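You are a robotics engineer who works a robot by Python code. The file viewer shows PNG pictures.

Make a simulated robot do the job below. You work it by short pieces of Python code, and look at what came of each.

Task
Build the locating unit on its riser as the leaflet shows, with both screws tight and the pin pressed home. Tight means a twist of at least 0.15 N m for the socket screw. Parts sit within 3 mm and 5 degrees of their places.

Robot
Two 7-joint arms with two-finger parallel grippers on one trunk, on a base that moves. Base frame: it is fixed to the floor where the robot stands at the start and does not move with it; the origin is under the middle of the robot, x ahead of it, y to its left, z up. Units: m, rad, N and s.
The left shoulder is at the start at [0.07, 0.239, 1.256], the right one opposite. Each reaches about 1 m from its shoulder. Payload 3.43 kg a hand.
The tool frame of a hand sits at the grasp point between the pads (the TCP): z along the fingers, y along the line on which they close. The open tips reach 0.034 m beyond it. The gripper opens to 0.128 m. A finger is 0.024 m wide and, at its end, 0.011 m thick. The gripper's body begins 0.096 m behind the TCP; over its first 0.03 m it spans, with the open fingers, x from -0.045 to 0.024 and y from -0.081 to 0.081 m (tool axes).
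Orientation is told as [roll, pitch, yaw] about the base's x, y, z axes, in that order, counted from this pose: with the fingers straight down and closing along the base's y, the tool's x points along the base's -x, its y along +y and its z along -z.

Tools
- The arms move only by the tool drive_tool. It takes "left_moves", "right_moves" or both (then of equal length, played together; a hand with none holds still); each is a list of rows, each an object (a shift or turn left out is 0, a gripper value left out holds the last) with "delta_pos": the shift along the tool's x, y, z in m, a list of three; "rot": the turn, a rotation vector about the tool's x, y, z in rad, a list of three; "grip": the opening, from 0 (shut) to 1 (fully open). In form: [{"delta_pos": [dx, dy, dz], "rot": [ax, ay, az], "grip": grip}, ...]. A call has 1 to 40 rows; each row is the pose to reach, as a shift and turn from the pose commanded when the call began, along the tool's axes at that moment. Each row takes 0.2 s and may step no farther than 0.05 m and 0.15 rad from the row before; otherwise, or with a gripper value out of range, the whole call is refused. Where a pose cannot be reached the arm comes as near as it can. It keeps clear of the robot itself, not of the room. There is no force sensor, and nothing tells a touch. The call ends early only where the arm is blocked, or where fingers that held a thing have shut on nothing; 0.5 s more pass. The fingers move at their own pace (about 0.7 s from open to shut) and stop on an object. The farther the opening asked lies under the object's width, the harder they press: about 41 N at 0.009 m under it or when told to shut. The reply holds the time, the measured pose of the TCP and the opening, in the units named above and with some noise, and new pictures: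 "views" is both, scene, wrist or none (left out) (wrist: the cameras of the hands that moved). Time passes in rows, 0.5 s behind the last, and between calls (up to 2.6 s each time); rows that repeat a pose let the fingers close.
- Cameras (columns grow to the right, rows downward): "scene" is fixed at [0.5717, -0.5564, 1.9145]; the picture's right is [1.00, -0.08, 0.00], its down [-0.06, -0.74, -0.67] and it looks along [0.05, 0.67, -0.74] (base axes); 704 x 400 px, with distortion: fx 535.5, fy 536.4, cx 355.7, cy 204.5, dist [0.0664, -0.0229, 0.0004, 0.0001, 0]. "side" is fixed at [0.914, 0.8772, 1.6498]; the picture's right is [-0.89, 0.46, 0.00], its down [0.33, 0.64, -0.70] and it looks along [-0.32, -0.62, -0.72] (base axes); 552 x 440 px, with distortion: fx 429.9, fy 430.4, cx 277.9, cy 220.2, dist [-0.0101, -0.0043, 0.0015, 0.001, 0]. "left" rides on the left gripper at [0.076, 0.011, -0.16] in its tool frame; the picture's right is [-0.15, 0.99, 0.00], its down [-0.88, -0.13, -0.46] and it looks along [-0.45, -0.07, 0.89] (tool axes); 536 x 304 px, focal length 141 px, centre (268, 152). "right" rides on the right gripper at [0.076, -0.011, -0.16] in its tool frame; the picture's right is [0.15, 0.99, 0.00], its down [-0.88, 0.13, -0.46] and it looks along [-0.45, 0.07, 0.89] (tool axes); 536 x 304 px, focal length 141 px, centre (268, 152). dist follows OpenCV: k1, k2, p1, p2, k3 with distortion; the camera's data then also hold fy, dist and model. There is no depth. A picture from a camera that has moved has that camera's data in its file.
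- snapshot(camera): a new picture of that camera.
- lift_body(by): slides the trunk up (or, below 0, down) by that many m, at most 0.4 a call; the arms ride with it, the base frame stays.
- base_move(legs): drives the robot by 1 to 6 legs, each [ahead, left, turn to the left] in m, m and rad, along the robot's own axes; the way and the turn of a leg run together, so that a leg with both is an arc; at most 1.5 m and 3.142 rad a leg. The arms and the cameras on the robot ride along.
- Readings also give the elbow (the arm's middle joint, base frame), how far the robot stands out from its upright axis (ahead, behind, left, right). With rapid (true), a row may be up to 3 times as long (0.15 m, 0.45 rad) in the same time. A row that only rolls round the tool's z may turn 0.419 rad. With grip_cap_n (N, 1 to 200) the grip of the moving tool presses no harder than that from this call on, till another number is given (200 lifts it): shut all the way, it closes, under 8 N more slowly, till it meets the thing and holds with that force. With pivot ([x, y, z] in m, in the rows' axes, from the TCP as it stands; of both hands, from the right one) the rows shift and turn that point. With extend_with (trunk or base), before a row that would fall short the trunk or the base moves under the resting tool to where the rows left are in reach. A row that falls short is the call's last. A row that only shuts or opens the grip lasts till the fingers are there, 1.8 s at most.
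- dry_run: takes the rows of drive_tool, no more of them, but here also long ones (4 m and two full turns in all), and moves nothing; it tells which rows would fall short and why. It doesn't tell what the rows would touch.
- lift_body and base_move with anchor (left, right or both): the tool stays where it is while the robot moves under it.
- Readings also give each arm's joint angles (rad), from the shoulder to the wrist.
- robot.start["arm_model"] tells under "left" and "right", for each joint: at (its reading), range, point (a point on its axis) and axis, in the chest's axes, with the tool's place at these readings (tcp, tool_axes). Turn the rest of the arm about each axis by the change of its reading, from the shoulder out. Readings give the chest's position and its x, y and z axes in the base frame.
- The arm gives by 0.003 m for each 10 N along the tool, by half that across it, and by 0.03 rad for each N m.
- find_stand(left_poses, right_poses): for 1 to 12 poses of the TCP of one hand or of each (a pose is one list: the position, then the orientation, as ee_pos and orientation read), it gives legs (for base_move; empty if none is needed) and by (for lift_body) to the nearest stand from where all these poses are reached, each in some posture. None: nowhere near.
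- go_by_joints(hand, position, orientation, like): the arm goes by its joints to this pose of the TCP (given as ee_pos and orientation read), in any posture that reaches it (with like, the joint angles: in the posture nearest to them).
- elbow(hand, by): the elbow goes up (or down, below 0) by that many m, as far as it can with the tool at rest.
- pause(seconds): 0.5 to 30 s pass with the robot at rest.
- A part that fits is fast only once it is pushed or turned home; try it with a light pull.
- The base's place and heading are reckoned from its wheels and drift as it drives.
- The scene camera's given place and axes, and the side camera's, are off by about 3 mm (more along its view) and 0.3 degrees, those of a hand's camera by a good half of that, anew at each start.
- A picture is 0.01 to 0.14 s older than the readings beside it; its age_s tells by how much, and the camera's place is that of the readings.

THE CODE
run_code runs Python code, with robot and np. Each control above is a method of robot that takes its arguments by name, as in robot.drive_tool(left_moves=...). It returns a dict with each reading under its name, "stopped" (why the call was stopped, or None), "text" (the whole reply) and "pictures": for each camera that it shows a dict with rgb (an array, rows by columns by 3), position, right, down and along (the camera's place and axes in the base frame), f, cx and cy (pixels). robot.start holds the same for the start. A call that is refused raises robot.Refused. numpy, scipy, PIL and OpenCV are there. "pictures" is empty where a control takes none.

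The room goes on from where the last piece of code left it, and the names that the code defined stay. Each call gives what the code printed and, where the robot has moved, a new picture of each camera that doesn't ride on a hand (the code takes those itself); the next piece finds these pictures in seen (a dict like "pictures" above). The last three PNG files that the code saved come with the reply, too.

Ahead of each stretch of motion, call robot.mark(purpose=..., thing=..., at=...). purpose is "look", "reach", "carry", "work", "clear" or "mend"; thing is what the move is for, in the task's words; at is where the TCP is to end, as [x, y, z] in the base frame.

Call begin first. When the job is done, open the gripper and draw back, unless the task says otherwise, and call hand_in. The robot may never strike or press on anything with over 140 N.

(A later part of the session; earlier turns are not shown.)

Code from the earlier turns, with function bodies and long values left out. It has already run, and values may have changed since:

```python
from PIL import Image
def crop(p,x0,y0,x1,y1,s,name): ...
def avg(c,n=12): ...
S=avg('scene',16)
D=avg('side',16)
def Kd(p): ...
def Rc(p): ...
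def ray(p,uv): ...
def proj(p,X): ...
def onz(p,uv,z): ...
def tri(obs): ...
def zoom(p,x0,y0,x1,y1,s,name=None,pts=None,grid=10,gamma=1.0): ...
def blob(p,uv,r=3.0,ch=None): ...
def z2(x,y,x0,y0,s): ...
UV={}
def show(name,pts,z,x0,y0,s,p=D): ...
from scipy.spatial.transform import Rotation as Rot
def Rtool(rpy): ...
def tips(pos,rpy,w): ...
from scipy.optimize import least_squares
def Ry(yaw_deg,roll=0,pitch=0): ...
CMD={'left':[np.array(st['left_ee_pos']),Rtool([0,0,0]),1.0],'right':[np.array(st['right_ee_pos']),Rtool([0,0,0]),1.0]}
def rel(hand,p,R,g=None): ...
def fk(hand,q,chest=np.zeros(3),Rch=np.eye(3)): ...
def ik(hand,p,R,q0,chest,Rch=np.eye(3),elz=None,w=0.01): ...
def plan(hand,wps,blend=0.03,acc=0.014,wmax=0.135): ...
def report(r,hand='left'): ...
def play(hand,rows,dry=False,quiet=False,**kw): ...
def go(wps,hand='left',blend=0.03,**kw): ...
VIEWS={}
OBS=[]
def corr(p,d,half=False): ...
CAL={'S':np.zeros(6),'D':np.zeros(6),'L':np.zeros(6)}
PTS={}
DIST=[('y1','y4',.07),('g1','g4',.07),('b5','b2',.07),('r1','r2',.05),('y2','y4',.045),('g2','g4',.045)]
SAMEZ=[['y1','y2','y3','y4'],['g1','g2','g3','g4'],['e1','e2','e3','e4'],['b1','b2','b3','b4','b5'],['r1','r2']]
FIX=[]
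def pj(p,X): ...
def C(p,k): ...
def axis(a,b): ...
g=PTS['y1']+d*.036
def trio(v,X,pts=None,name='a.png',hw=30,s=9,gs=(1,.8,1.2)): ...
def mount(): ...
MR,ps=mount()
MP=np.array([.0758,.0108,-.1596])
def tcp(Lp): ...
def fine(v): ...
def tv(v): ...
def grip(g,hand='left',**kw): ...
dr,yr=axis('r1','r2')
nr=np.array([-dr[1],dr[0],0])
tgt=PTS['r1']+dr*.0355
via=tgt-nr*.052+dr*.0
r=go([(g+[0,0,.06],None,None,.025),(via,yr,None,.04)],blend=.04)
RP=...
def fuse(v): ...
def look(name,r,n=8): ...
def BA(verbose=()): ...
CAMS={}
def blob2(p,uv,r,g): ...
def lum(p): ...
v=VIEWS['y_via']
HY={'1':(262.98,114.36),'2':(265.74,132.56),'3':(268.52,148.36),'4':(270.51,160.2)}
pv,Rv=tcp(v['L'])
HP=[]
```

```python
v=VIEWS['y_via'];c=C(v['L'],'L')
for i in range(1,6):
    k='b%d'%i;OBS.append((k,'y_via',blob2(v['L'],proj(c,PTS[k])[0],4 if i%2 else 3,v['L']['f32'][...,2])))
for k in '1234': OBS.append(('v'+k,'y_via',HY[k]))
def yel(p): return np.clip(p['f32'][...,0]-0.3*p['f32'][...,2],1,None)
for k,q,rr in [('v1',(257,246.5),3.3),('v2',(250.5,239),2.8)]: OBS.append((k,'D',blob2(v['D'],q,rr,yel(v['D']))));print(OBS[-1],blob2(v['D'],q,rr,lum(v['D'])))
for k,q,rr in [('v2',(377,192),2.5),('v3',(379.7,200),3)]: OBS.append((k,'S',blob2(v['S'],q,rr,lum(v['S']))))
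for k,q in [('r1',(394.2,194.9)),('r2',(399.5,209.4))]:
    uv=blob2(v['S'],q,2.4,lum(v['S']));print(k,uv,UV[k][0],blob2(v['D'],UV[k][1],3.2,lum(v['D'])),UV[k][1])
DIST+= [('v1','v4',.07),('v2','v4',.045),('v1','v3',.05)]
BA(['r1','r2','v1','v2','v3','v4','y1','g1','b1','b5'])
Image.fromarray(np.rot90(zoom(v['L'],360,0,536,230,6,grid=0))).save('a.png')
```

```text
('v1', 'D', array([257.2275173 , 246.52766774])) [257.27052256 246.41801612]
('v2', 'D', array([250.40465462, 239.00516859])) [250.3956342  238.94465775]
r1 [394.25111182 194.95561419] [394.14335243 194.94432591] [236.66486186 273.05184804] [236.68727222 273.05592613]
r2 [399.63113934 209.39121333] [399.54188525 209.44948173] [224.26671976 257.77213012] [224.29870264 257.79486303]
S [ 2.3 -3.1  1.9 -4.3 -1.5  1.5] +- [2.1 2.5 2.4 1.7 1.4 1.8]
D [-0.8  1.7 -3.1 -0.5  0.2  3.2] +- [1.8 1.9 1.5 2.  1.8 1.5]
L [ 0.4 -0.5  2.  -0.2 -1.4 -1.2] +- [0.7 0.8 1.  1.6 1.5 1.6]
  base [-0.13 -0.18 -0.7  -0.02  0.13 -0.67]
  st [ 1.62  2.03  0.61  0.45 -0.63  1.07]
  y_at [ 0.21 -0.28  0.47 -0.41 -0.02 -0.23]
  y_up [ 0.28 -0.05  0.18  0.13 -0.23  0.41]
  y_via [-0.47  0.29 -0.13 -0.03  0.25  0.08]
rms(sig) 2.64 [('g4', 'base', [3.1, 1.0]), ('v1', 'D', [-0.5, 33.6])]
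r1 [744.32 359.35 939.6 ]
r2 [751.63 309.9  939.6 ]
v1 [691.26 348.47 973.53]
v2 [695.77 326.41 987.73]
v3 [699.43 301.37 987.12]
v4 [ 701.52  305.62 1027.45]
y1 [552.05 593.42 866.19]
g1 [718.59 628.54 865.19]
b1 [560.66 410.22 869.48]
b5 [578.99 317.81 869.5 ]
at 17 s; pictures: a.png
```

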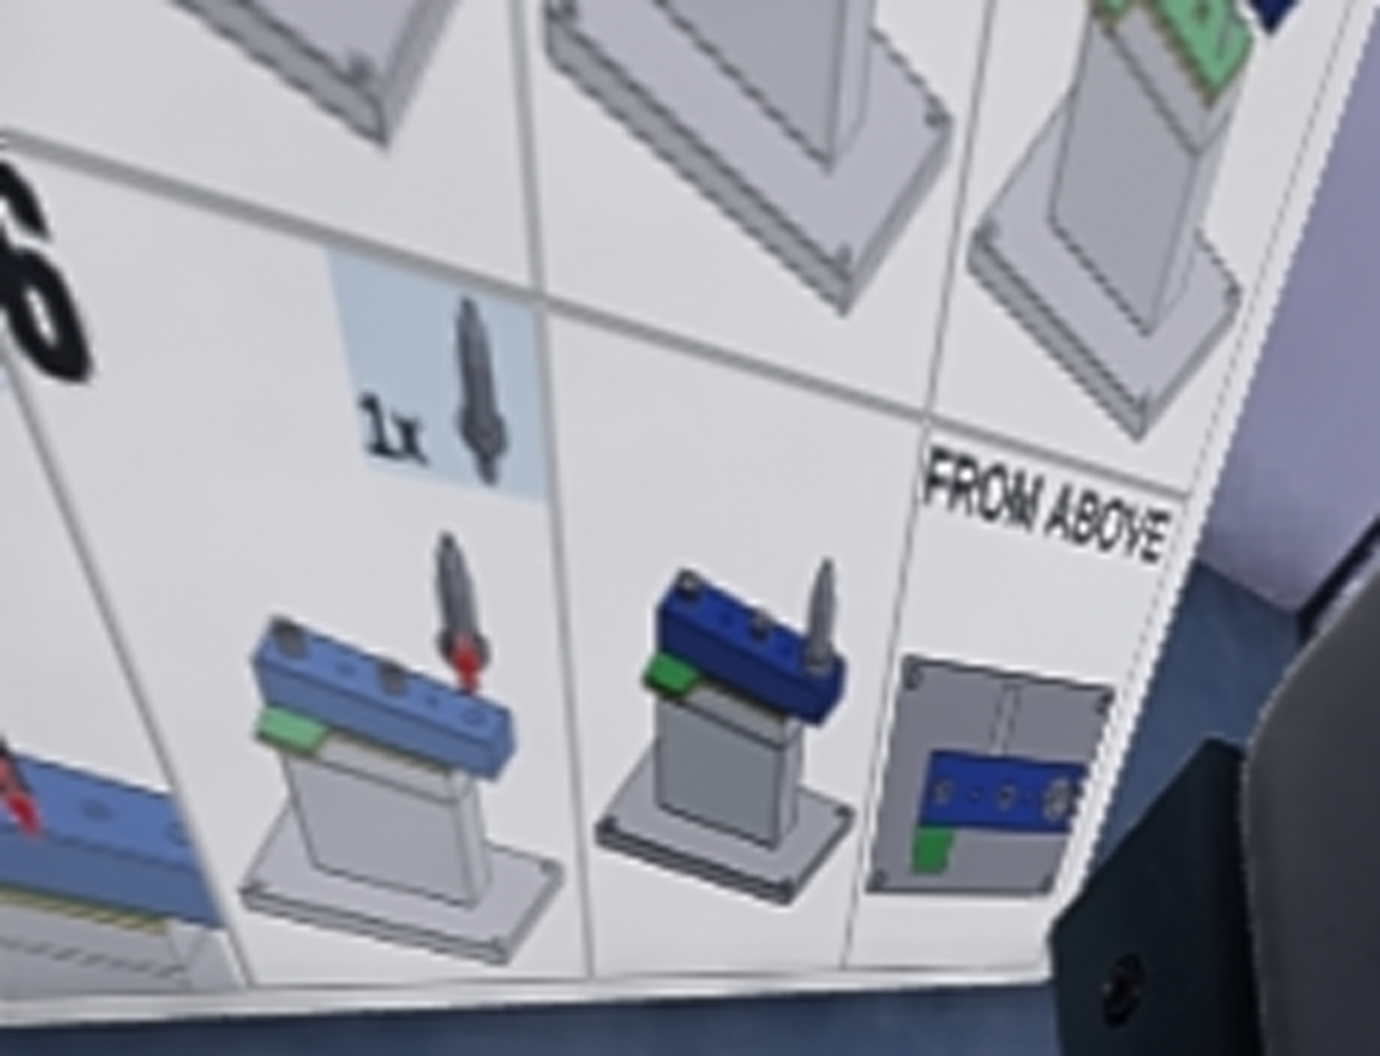

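```python
for k,X in zip('1234',HP): PTS['v'+k]=X+[0,0,.002]
BA(['r1','r2','v1','v2','v3','v4','y1','g1','b1','b5'])
dr,yr=axis('r1','r2');print(yr,axis('v1','v4'))
def truepose(n):
    c=CAMS[n];d=CAL['L'];Rn=Rot.from_rotvec(-d[3:]).as_matrix()@Rc(c);pn=c['position']-Rn.T@d[:3]
    R=Rn.T@MR.T;return pn-R@MP,R
for n in ['y_up','y_at','y_via']:
    p,R=truepose(n);print(n,((p-VIEWS[n]['cmd'][0])*1e3).round(2),(Rot.from_matrix(R@VIEWS[n]['cmd'][1].T).as_rotvec()*1e3).round(1))
HT={k:R.T@(PTS['v'+k]-p) for k in '1234'};print({k:(x*1e3).round(2) for k,x in HT.items()})
def ring(X,r,n=12): return np.array([X+r*np.array([np.cos(a),np.sin(a),0]) for a in np.arange(n)*2*np.pi/n])
RP=np.array([PTS['r1']+dr*s+[0,0,h] for s in(.025,.07) for h in(0,.015)])
trio(v,PTS['r1']+dr*.04,RP,hw=16,s=16,gs=(1,1,1.5))
```

```text
S [ 2.  -4.4  3.6 -3.4 -1.6  1.8] +- [2.1 2.6 2.4 1.8 1.4 1.8]
D [ 0.1  1.1 -2.1  0.1  1.   2.4] +- [1.7 1.9 1.5 2.  1.8 1.5]
L [ 0.5 -0.4  2.5 -0.3 -0.6 -1.3] +- [0.7 0.8 1.  1.5 1.5 1.6]
  base [-0.16 -0.23 -0.58 -0.1   0.1  -0.54]
  st [ 1.76  2.08  0.69  0.45 -0.68  1.3 ]
  y_at [ 0.22 -0.13  0.29 -0.3  -0.12 -0.37]
  y_up [ 0.32  0.05  0.07  0.24 -0.32  0.31]
  y_via [-0.48  0.09  0.04 -0.18  0.68  0.15]
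rms(sig) 0.6 [('g4', 'base', [2.9, 1.1])]
r1 [744.   359.32 939.79]
r2 [751.29 309.95 939.78]
v1 [691.76 351.33 987.47]
v2 [695.59 326.52 987.71]
v3 [699.25 301.76 987.16]
v4 [702.44 282.1  987.39]
y1 [552.06 593.11 866.2 ]
g1 [718.37 628.13 865.2 ]
b1 [560.69 410.13 869.58]
b5 [578.98 317.84 869.59]
-81.6062562142528 (array([ 0.15242973, -0.98831431,  0.        ]), np.float64(-81.23224047053694))
y_up [ 0.53 -0.19 -0.17] [-2.5 -1.5  1.2]
y_at [ 0.18  0.68 -0.2 ] [-3.4  1.6 -0.3]
y_via [-0.34 -0.66 -0.33] [-1.2  0.3  1.1]
{'1': array([36.21, -0.51, 27.16]), '2': array([11.11, -0.34, 26.95]), '3': array([-13.92,  -0.31,  27.53]), '4': array([-3.384e+01, -2.000e-02,  2.732e+01])}
at 17 s; pictures: a.png
```

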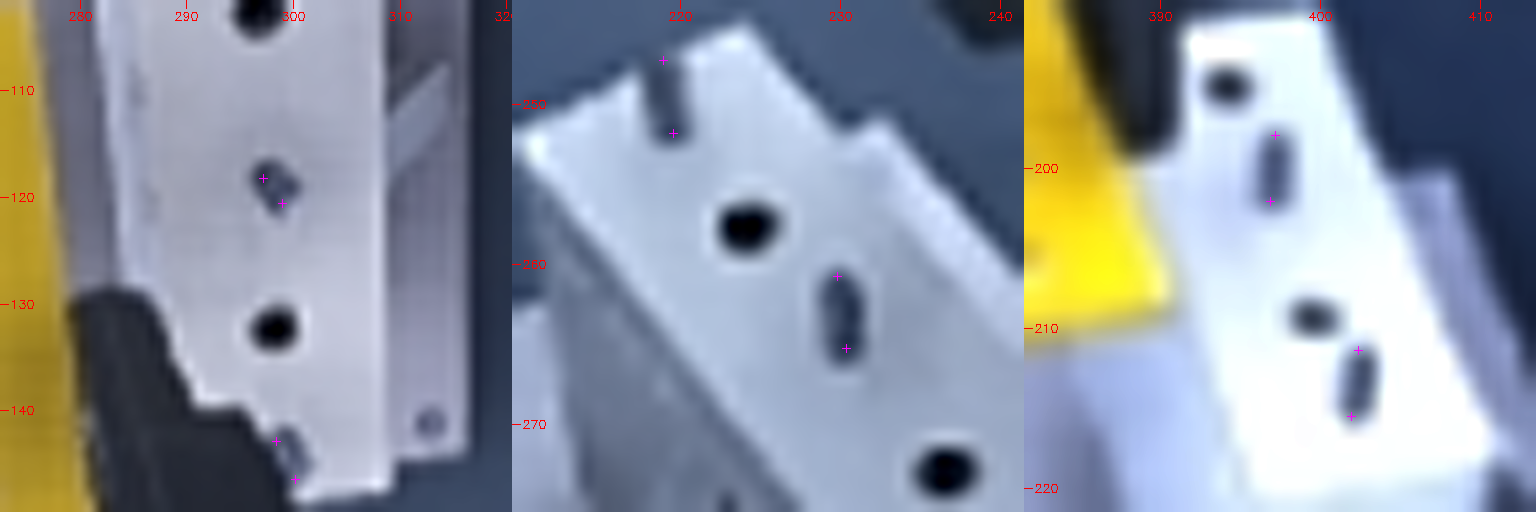

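```python
yr=-81.66;dr=np.array([np.cos(np.radians(yr)),np.sin(np.radians(yr)),0]);nr=np.array([-dr[1],dr[0],0])
O=(PTS['r1']+PTS['r2'])/2-dr*.025
def rf(X): X=np.array(X)-O;return (np.array([X@dr,X@nr,X[2]])*1e3).round(2)
mid=(PTS['v2']+PTS['v4'])/2
p0=CMD['left'][0];dy=-0.40
Rd=Rot.from_euler('z',dy,degrees=True).as_matrix()
tgt=O+dr*.0475-Rd@(mid-p0);tgt[2]=0.9895;Rt=Rd@CMD['left'][1];print(tgt)
r=go([(tgt+[0,0,.016],Rt,None,.02),(tgt,Rt,None,.008)],blend=.012)
v=look('y_hov',r)
def held(v,HT,obs,z_sig=.0005,show=True):
    """fit the hand pose (shift + yaw) from held holes seen in the fixed cameras"""
    p,R=tcp(v['L']);cams={'S':C(S,'S'),'D':C(D,'D')};ob=[]
    for k,c,rr,fn in obs:
        u0=pj(cams[c],p+R@HT[k]);uv=blob2(v[c],u0,rr,fn(v[c]));ob.append((k,c,uv))
    def X(x,k): return p+x[:3]+Rot.from_euler('z',x[3]).as_matrix()@R@HT[k]
    def f(x): return np.r_[np.concatenate([(pj(cams[c],X(x,k))-uv)/.1 for k,c,uv in ob]),x/[.0008,.0008,z_sig,.002]]
    s=least_squares(f,np.zeros(4),x_scale=.001,loss='soft_l1');print('pose corr',(s.x*1e3).round(2),'res',s.fun[:-4].round(1))
    out={k:X(s.x,k) for k in HT}
    for k in HT: print(k,rf(out[k]))
    return out
H=held(v,HT,[('1','D',3.3,yel),('2','D',2.8,yel),('2','S',2.5,lum),('3','S',3,lum)])
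trio(v,H['2'],np.array(list(H.values())),hw=22,s=12,gs=(1,1,1.3))
trio(v,H['2'],None,hw=22,s=12,gs=(1,1,1.3),name='b.png')
```

```text
[0.74986013 0.32434685 0.9895    ]
t 18.8 stop None pos [0.7497 0.3252 0.9885] rpy [0.004, -0.003, -1.434] w 0.0358 | err mm [-0.2  0.9 -1. ] mrad [-2.4 -4.4 -1.2] q [1.534, 0.705, -1.578, 1.723, 1.536, -1.539, -0.414] chest z 1.2493
cam-derived tcp [0.7499 0.3234 0.9891] vs cmd mm [ 0.04 -0.92 -0.41] mrad [-3.82 -3.86 -0.54]
pose corr [-0.22  0.59 -0.03 -0.25] res [ 0.4 -0.4 -0.7  0.3 -0.1  1.2 -0.  -1. ]
1 [-1.22  0.42 22.01]
2 [23.88  0.37 22.29]
3 [48.91  0.19 21.8 ]
4 [68.83  0.31 22.07]
at 19 s; pictures: scene, side, a.png, b.png
```

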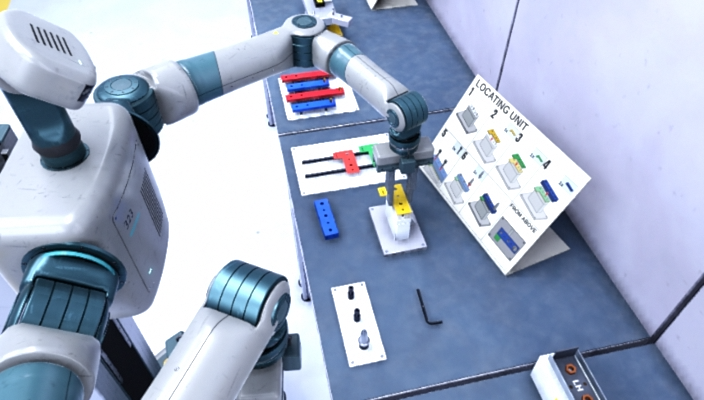

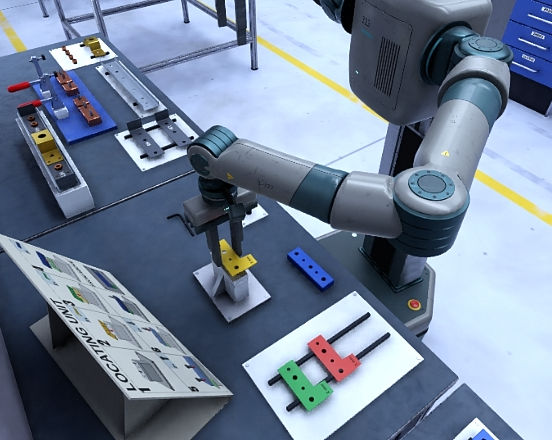

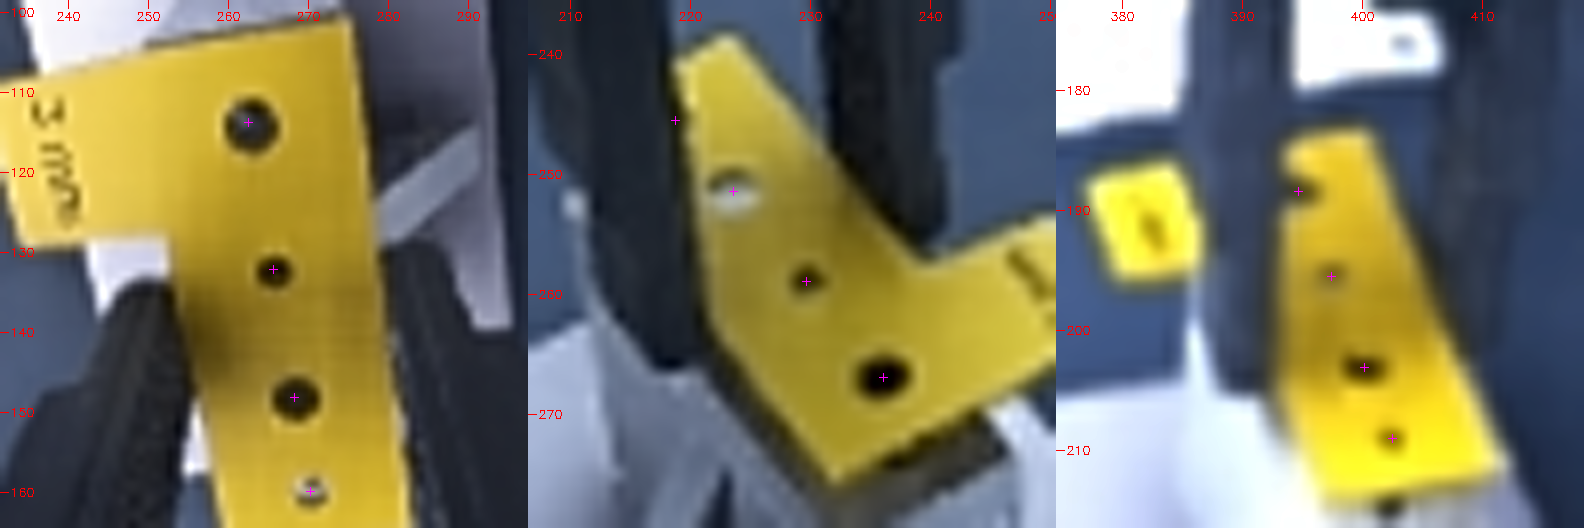

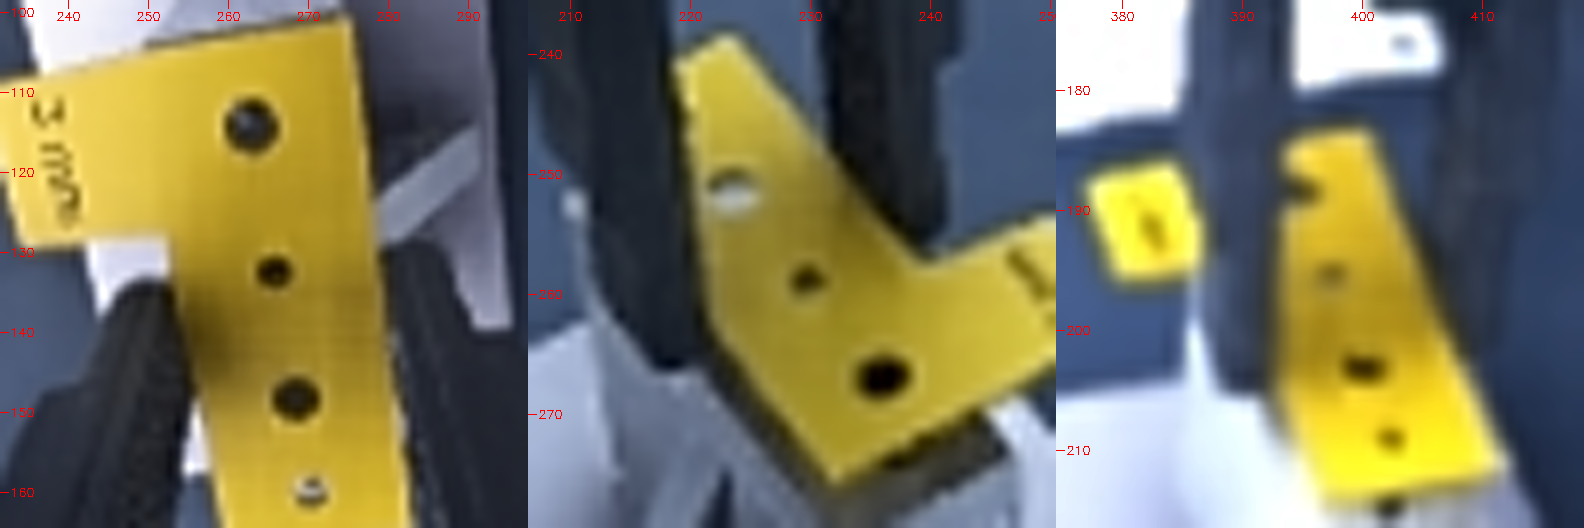

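```python
def nudge(ds=0,dn=0,dz=0,dyaw=0,step=.004,first=True,g=None,**kw):
    p,R,_=CMD['left'];Rn=Rot.from_euler('z',dyaw,degrees=True).as_matrix()@R
    q=p+(dr*ds+nr*dn)*1e-3;n=max(1,int(np.ceil(abs(dz)*1e-3/step)))
    rows=[((q if first else p+(q-p)*i/n)+[0,0,dz*1e-3*i/n],Rn,CMD['left'][2] if g is None else g) for i in range(1,n+1)]
    return play('left',rows,**kw)
r=nudge(1.15,-.33,-3)
v=look('y_hov2',r)
YO=[('1','D',3.3,yel),('2','D',2.8,yel),('2','S',2.5,lum),('3','S',3,lum),('4','S',2.3,lum)]
H=held(v,HT,YO)
trio(v,H['2'],None,hw=22,s=12,gs=(.7,1,1.3))
```

```text
t 19.4 stop None pos [0.7491 0.3227 0.9865] rpy [0.004, -0.003, -1.434] w 0.0358 | err mm [-0.6 -0.5  0. ] mrad [-2.4 -4.4 -1.2] q [1.531, 0.702, -1.578, 1.721, 1.531, -1.536, -0.412] chest z 1.2493
cam-derived tcp [0.7495 0.3231 0.9869] vs cmd mm [-0.24 -0.09  0.37] mrad [-3.53 -2.97 -1.86]
pose corr [ 0.29  0.48 -0.72  1.32] res [-0.3  0.  -0.5 -0.2  0.8 -1.2 -0.7 -0.7 -2.3  6. ]
1 [ 0.22  0.31 18.83]
2 [25.32  0.29 19.11]
3 [50.35  0.12 18.61]
4 [70.27  0.27 18.88]
at 19 s; pictures: scene, side, a.png
```

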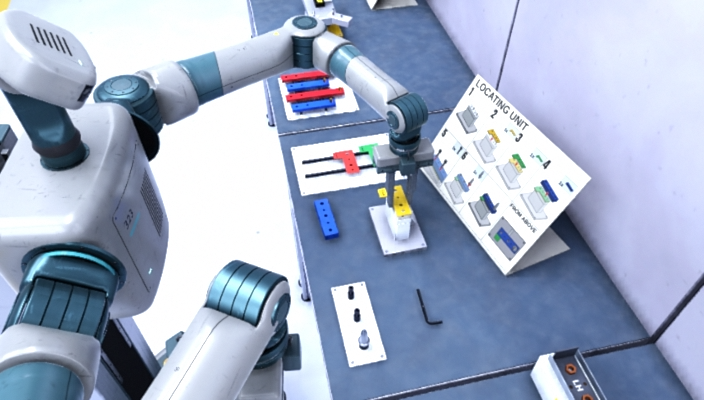

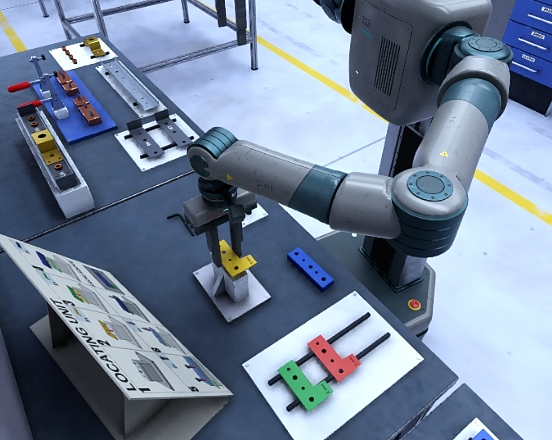

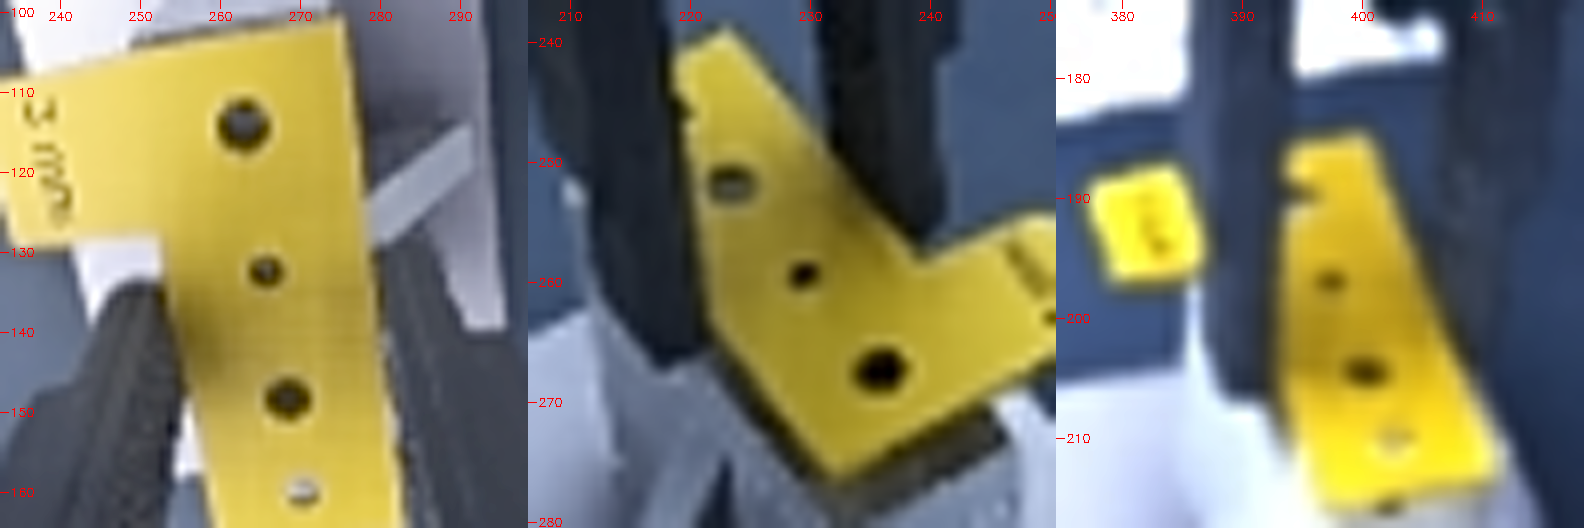

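```python
r=nudge(-.15,-.2,-10.5,step=.0022)
v=look('y_down',r)
H=held(v,HT,[('1','D',3.3,yel),('3','S',3,lum)])
for k in '13': print(k,(blob2(v['L'],HY[k],5,lum(v['L']))-HY[k]).round(2))
trio(v,H['2'],None,hw=22,s=12,gs=(.7,1,1.3))
```

```text
t 20.7 stop None pos [0.7503 0.3235 0.9761] rpy [0.004, -0.003, -1.434] w 0.0358 | err mm [0.8 0.2 0.1] mrad [-2.4 -4.4 -1.2] q [1.513, 0.702, -1.583, 1.719, 1.515, -1.522, -0.412] chest z 1.2493
cam-derived tcp [0.7501 0.3222 0.9755] vs cmd mm [ 0.61 -1.08 -0.54] mrad [-2.12 -3.92 -0.89]
pose corr [ 0.04  0.71 -0.14 -0.49] res [ 0.5 -0.3  0.7  0.1]
1 [-0.04  0.58  8.7 ]
2 [25.07  0.53  8.97]
3 [50.09  0.33  8.45]
4 [70.01  0.44  8.71]
1 [-0.09 -0.08]
3 [ 0.15 -0.2 ]
at 21 s; pictures: scene, side, a.png
```

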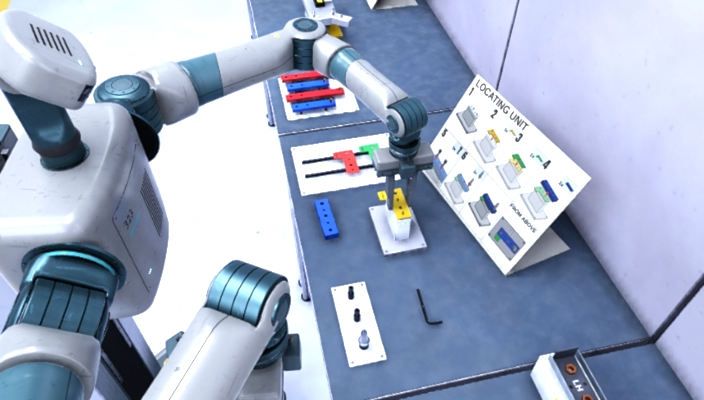

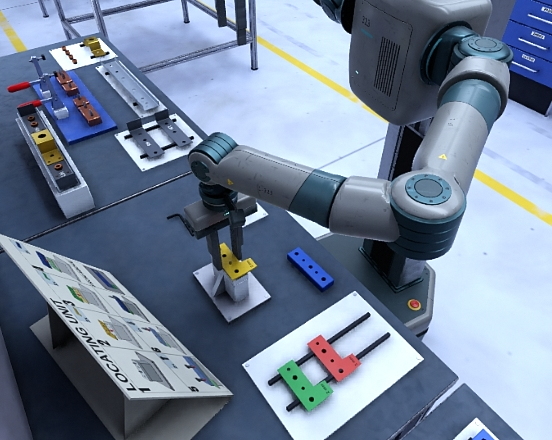

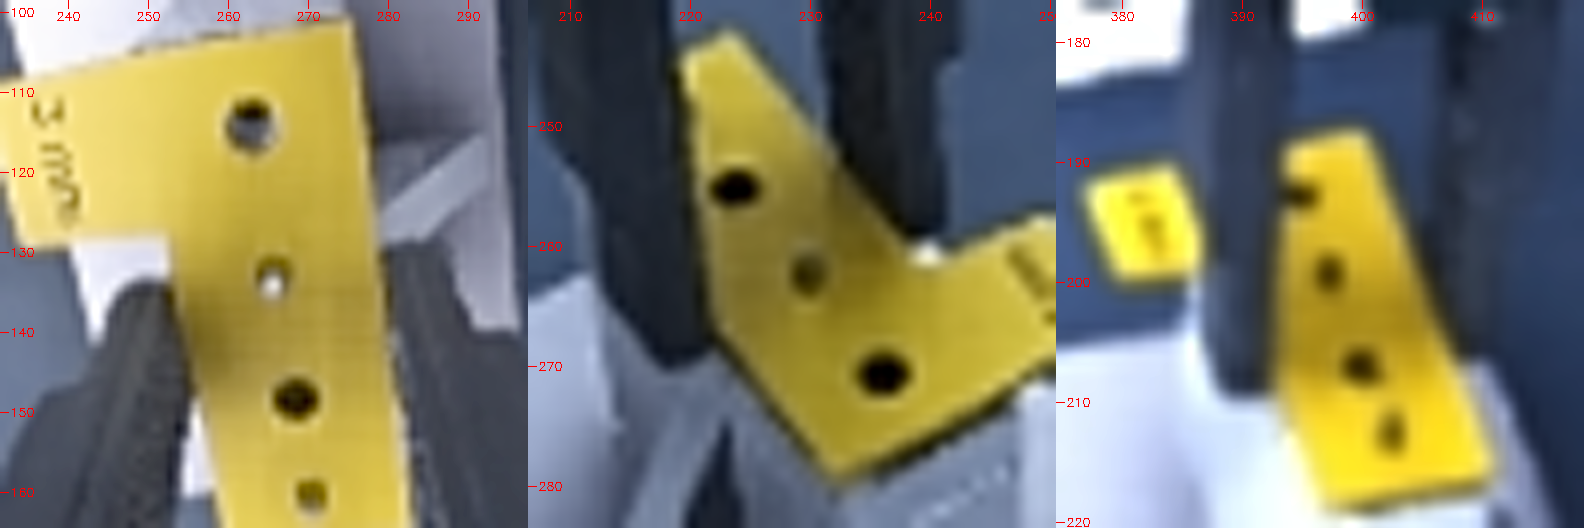

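```python
p,R,_=CMD['left'];p=p+[0,0,-.0017];YPLACE=(p.copy(),R.copy())
r=play('left',[(p,R,0.0)],quiet=True)
robot.mark(purpose='clear',thing='yellow shim',at=(p+[0,0,.04]).tolist())
r=grip(.44)
v=look('y_rel',r)
trio(v,O+dr*.03,np.array([O+dr*s+[0,0,.003] for s in(0,.025,.05,.07)]),hw=22,s=12,gs=(.7,1,1.3))
```

```text
t 21.9 stop None pos [0.7497 0.3224 0.9746] rpy [-0.004, -0.001, -1.43] w 0.0569 | err mm [ 0.2 -0.9  0.3] mrad [-1.5  3.8  2.8] q [1.511, 0.698, -1.583, 1.71, 1.522, -1.527, -0.417] chest z 1.2493
cam-derived tcp [0.7498 0.3218 0.9749] vs cmd mm [ 0.32 -1.48  0.56] mrad [-4.6   4.33 -0.55]
at 22 s; pictures: scene, side, a.png
```

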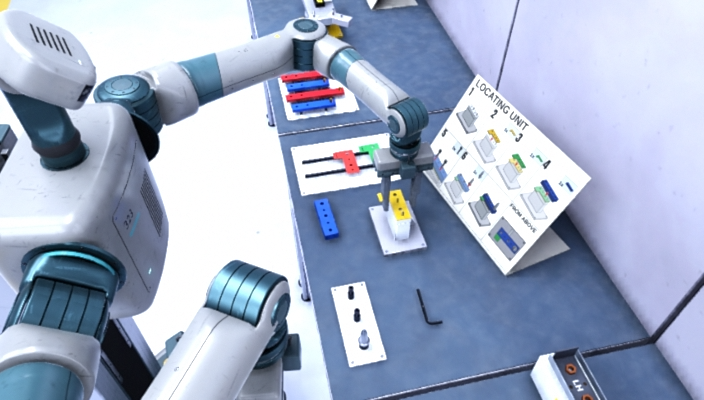

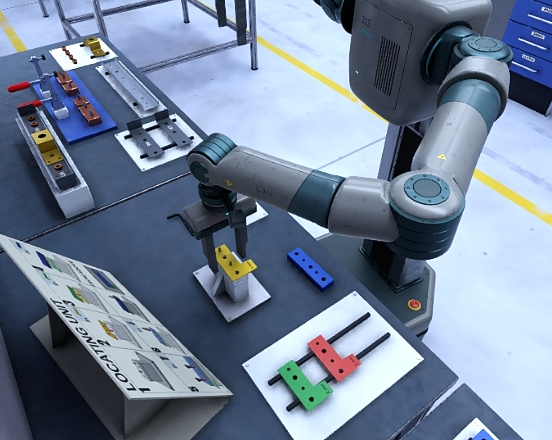

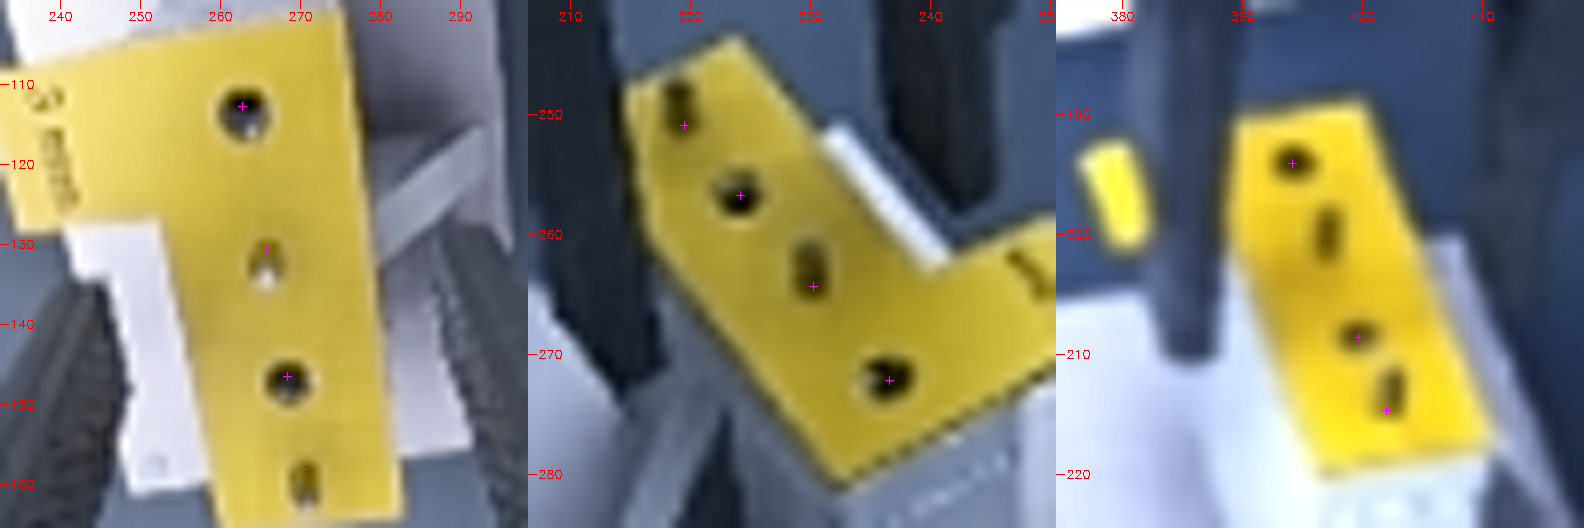

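```python
d,yw=axis('g1','g4');g=PTS['g1']+d*.037;g[2]=0.8947;print(g,yw)
robot.mark(purpose='reach',thing='green shim',at=g.tolist())
p=CMD['left'][0]
r=go([(p+[0,0,.04],None,None,.02),(g+[0,0,.075],yw,None,.04),(g+[0,0,.02],None,None,.025),(g,None,None,.01)],blend=.028)
v=look('g_at',r)
for k in ['g1','g2','g3','g4','e1','e2']:
    u0=proj(C(v['L'],'L'),PTS[k])[0];uv=blob(v['L'],u0,5 if k[1] in '13' else 3.8);print(k,(uv-u0).round(2))
trio(v,g-[0,0,.03],tv(v),hw=30,s=9,gs=(.7,.7,.9))
```

```text
[0.72377561 0.59152472 0.8947    ] -81.59884951212653
t 26.0 stop None pos [0.7236 0.5919 0.8954] rpy [-0.003, 0.0, -1.424] w 0.0569 | err mm [-0.2  0.4  0.7] mrad [-0.4  3.   0.2] q [1.391, 1.1, -1.627, 1.552, 1.492, -1.349, -0.962] chest z 1.2502
cam-derived tcp [0.724  0.5919 0.8946] vs cmd mm [ 0.21  0.41 -0.06] mrad [-1.89  0.64 -1.36]
g1 [-0.09  0.44]
g2 [0.01 0.35]
g3 [0.03 0.37]
g4 [0.07 0.47]
e1 [-0.07  0.46]
e2 [-0.05  0.44]
at 26 s; pictures: scene, side, a.png
```

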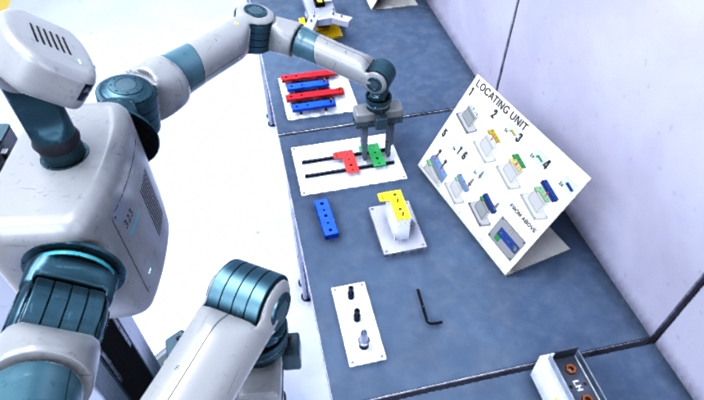

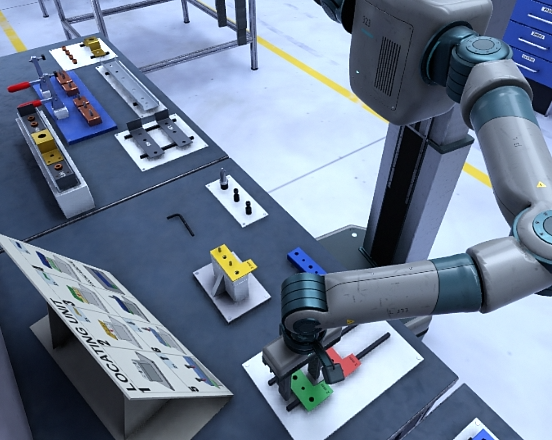

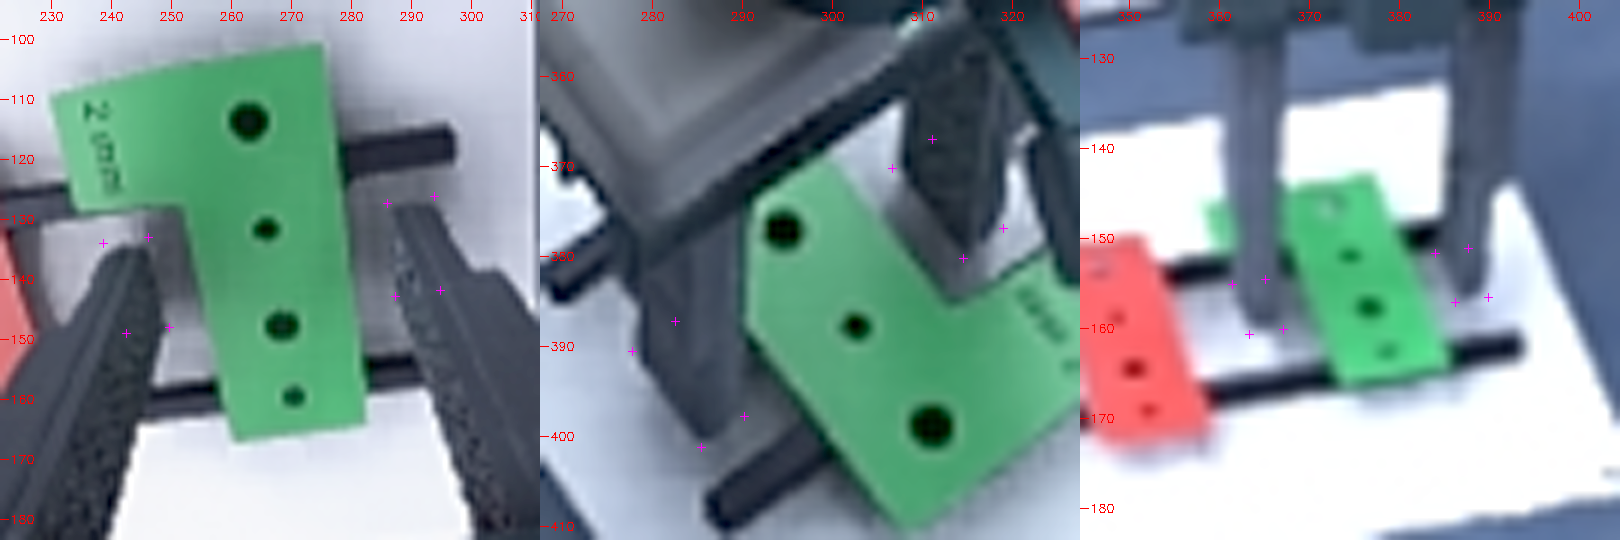

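```python
r=grip(0.0)
assert 0.029<r['left_grip_width']<0.04
v=look('g_grip',r)
def intool(v,uv,zt):
    p,R=tcp(v['L']);o,d_=ray(C(v['L'],'L'),uv);o=R.T@(o-p);d_=R.T@d_;return o+d_*(zt-o[2])/d_[2]
HG={k:blob2(v['L'],HY[k]+[0,-.7],5 if k in '13' else 3.8,lum(v['L'])) for k in '1234'}
GT={k:intool(v,HG[k],.0290) for k in HG}
print({k:(x*1e3).round(2) for k,x in GT.items()})
print('yellow',{k:(intool(v,HY[k],.0273)*1e3).round(2) for k in HY})
def place_pose(T_,ss,yaw_guess,ztop):
    A=np.array([T_[k] for k in ss]);s=np.array(list(ss.values()));c=np.polyfit(s,A,1);dt=c[0]/np.linalg.norm(c[0])
    R=Ry(yaw_guess);dw=R@dt;dy=yr-np.degrees(np.arctan2(dw[1],dw[0]));R=Ry(yaw_guess+dy)
    p=O+dr*s.mean()+[0,0,ztop]-R@A.mean(0);print('yaw',yaw_guess+dy,'p',p.round(4));return p,R
SS={'1':0,'2':.025,'3':.05,'4':.07}
tgt,Rt=place_pose(GT,SS,-81.7,.0195)
robot.mark(purpose='carry',thing='green shim',at=[tgt[0],tgt[1],0.978])
r=go([(g+[0,0,.07],None,None,.025),(g*.5+tgt*.5+[0,0,.075],None,None,.04),(tgt+[0,0,.028],Rt,None,.035),(tgt,Rt,None,.009)],blend=.022)
v=look('g_hov',r)
def grn(p): return np.clip(p['f32'][...,1]-0.3*p['f32'][...,0],1,None)
for k in '13': print(k,(blob2(v['L'],HG[k],5,grn(v['L']))-HG[k]).round(2))
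GO=[('1','D',3.3,grn),('2','D',2.8,grn),('2','S',2.5,grn),('3','S',3,grn)]
H=held(v,GT,GO)
trio(v,H['2'],np.array(list(H.values())),hw=22,s=12,gs=(.8,1,1.3))
```

```text
t 27.2 stop None pos [0.7237 0.5923 0.8934] rpy [-0.004, 0.0, -1.424] w 0.0356 | err mm [-0.1  0.8 -1.3] mrad [-0.6  4.   0.2] q [1.389, 1.096, -1.627, 1.548, 1.494, -1.353, -0.962] chest z 1.2502
cam-derived tcp [0.7233 0.5912 0.8935] vs cmd mm [-0.46 -0.33 -1.19] mrad [-2.78  4.02 -1.8 ]
{'1': array([37.37, -0.27, 29.  ]), '2': array([12.15, -0.39, 29.  ]), '3': array([-12.65,  -0.22,  29.  ]), '4': array([-3.282e+01, -3.000e-02,  2.900e+01])}
yellow {'1': array([36.26, -0.48, 27.3 ]), '2': array([10.96, -0.36, 27.3 ]), '3': array([-13.85,  -0.36,  27.3 ]), '4': array([-3.383e+01, -2.000e-02,  2.730e+01])}
yaw -81.87398103389053 p [0.7496 0.3225 0.9883]
t 31.1 stop None pos [0.7503 0.321  0.9885] rpy [0.0, 0.0, -1.432] w 0.0356 | err mm [ 0.7 -1.5  0.2] mrad [ 0.  0. -3.] q [1.543, 0.696, -1.588, 1.719, 1.541, -1.536, -0.407] chest z 1.2489
cam-derived tcp [0.749  0.3202 0.9882] vs cmd mm [-0.64 -2.34 -0.12] mrad [-0.9   0.4  -3.31]
1 [-0.02  0.15]
3 [-0.03  0.01]
pose corr [0.08 0.24 0.4  0.1 ] res [-0.3  0.6  0.1 -0.4 -0.9  0.1  0.4  0.1]
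1 [ 0.77  0.14 19.92]
2 [25.99 -0.14 19.93]
3 [50.79 -0.13 19.94]
4 [ 7.096e+01 -6.000e-02  1.994e+01]
at 31 s; pictures: scene, side, a.png
```

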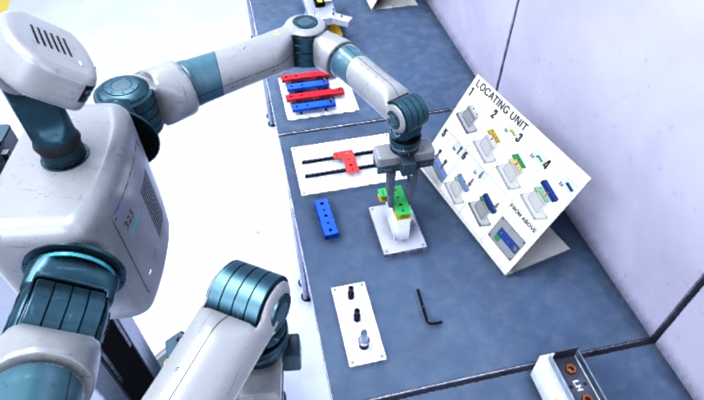

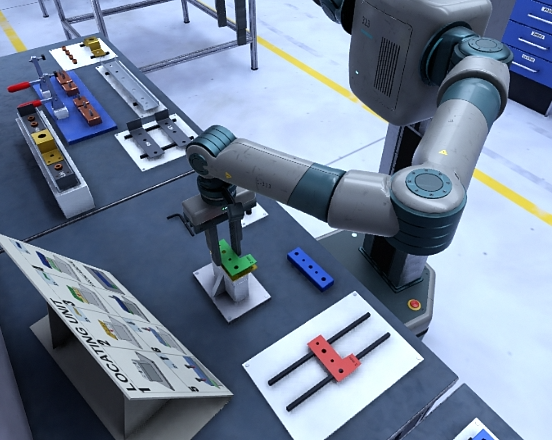

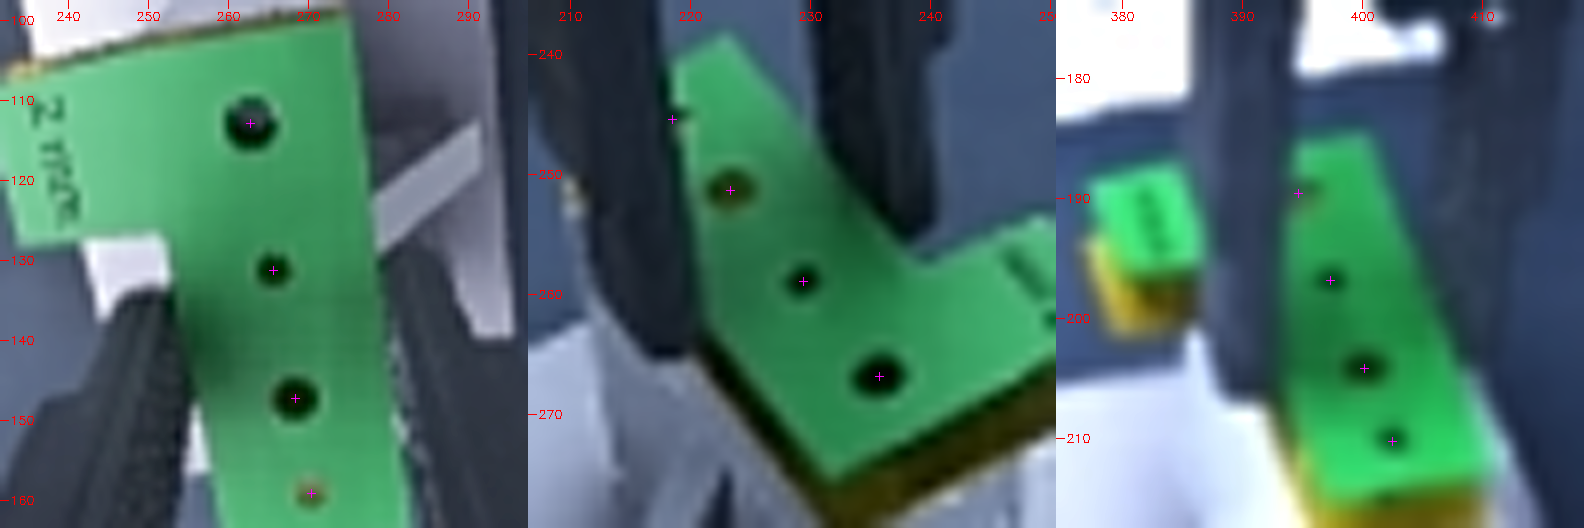

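```python
p,R,_=CMD['left'];q=p+(dr*-.85+nr*.2)*1e-3
r=play('left',[(q+[0,0,-z*1e-3],R,0.0) for z in (0.5,1.8,3.6,5.6,7.8,9.8,11.4)])
v=look('g_down',r)
H=held(v,GT,[('1','D',3.3,grn),('3','S',3,grn)])
for k in '13': print(k,(blob2(v['L'],HG[k],5,grn(v['L']))-HG[k]).round(2))
trio(v,H['2'],None,hw=22,s=12,gs=(.7,1,1.3))
```

```text
t 32.9 stop None pos [0.7496 0.3226 0.9779] rpy [0.0, -0.002, -1.432] w 0.0356 | err mm [-0.1 -0.8  1. ] mrad [-2.  -0.3 -3. ] q [1.525, 0.698, -1.592, 1.716, 1.527, -1.522, -0.412] chest z 1.2489
cam-derived tcp [0.7499 0.321  0.978 ] vs cmd mm [ 0.19 -2.41  1.07] mrad [-2.11  0.2  -2.37]
pose corr [ 0.39  0.68  0.94 -0.03] res [ 0.1  0.1 -0.   0.6]
1 [-0.62  0.75  9.57]
2 [24.6   0.47  9.62]
3 [49.4   0.49  9.66]
4 [69.58  0.56  9.7 ]
1 [0.02 0.05]
3 [-0.05  0.  ]
at 33 s; pictures: scene, side, a.png
```

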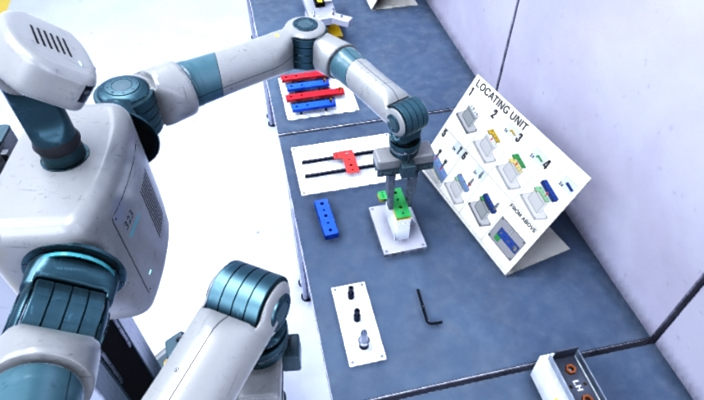

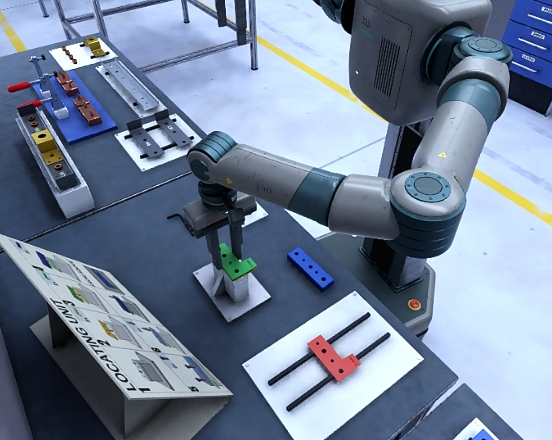

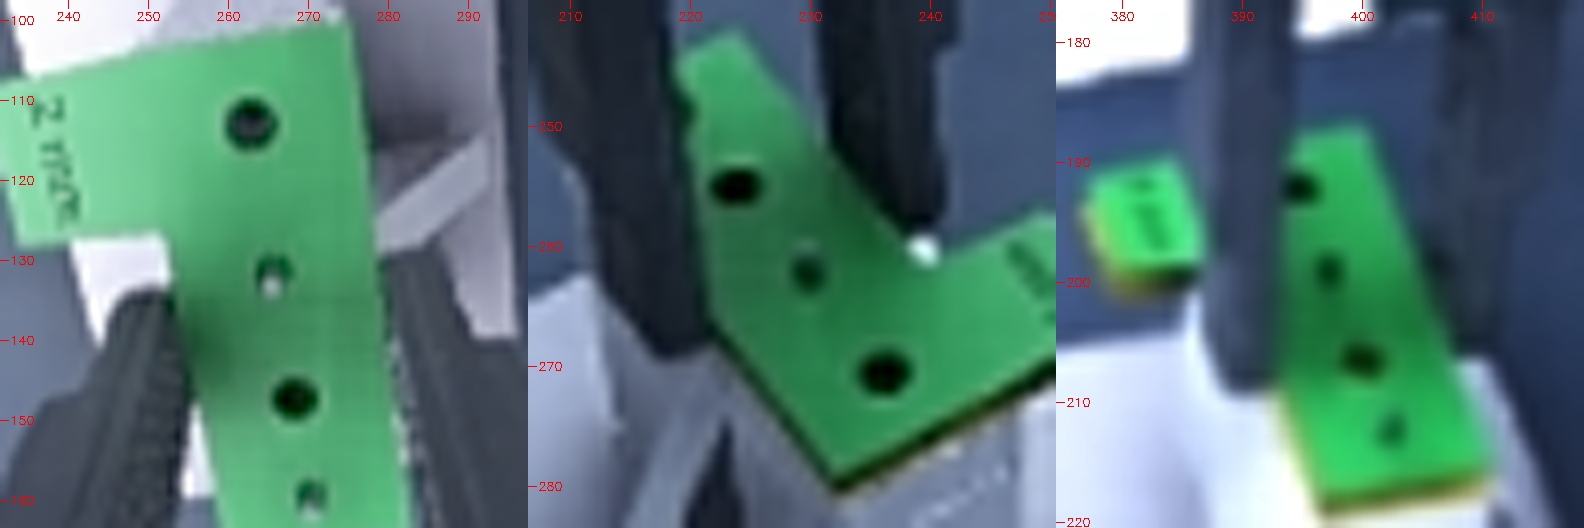

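```python
p,R,_=CMD['left'];p=p+[0,0,-.0012]
r=play('left',[(p,R,0.0)],quiet=True)
robot.mark(purpose='clear',thing='green shim',at=(p+[0,0,.04]).tolist())
r=grip(.44)
v=look('g_rel',r)
trio(v,O+dr*.03,np.array([O+dr*s+[0,0,.005] for s in(0,.025,.05,.07)]),hw=22,s=12,gs=(.7,1,1.3))
d,yw=axis('b1','b5');g=PTS['b5']-d*.048;g[2]=0.8916;print(g,yw)
robot.mark(purpose='reach',thing='blue block',at=g.tolist())
r=go([(p+[0,0,.04],None,None,.02),(g+[0.01,0,.10],yw,None,.04),(g+[0,0,.03],None,None,.025),(g,None,None,.012)],blend=.025)
v=look('b_at',r)
def blu(p): return np.clip(p['f32'][...,2],1,None)
for k in ['b1','b2','b3','b4','b5']:
    u0=proj(C(v['L'],'L'),PTS[k])[0];uv=blob2(v['L'],u0,{'1':6,'3':5,'5':5}.get(k[1],3.8),blu(v['L']));print(k,uv.round(2),(uv-u0).round(2));OBS.append((k,'b_at',uv))
trio(v,g-[0,0,.03],tv(v),hw=30,s=9,gs=(.7,.7,.9),name='b.png')
trio(v,O+dr*.03,np.array([O+dr*s+[0,0,.005] for s in(0,.025,.05,.07)]),hw=22,s=12,gs=(.7,1,1.3),name='c.png')
```

```text
t 34.0 stop None pos [0.7507 0.3234 0.9757] rpy [-0.002, 0.0, -1.432] w 0.0567 | err mm [ 1. -0.  0.] mrad [-0.3  2.  -3. ] q [1.524, 0.698, -1.593, 1.714, 1.525, -1.522, -0.414] chest z 1.2488
cam-derived tcp [0.7497 0.3222 0.9762] vs cmd mm [-0.06 -1.16  0.56] mrad [-0.59 -0.02 -2.15]
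[0.56964669 0.36492325 0.8916    ] -78.79010368963355
t 37.2 stop None pos [0.5687 0.3647 0.8933] rpy [-0.001, 0.004, -1.375] w 0.0567 | err mm [-0.9 -0.2  1.7] mrad [3.7 1.8 0.1] q [1.344, 0.972, -1.682, 2.264, 1.274, -1.428, -0.054] chest z 1.252
cam-derived tcp [0.5688 0.3658 0.8928] vs cmd mm [-0.84  0.9   1.22] mrad [ 3.63  0.77 -1.45]
b1 [261.99 107.54] [-0.18  0.28]
b2 [264.95 126.23] [-0.21  0.25]
b3 [267.21 140.26] [-0.13  0.44]
b4 [269.77 155.9 ] [-0.16  0.25]
b5 [272.09 170.09] [-0.09  0.24]
at 37 s; pictures: scene, side, a.png, b.png, c.png
```

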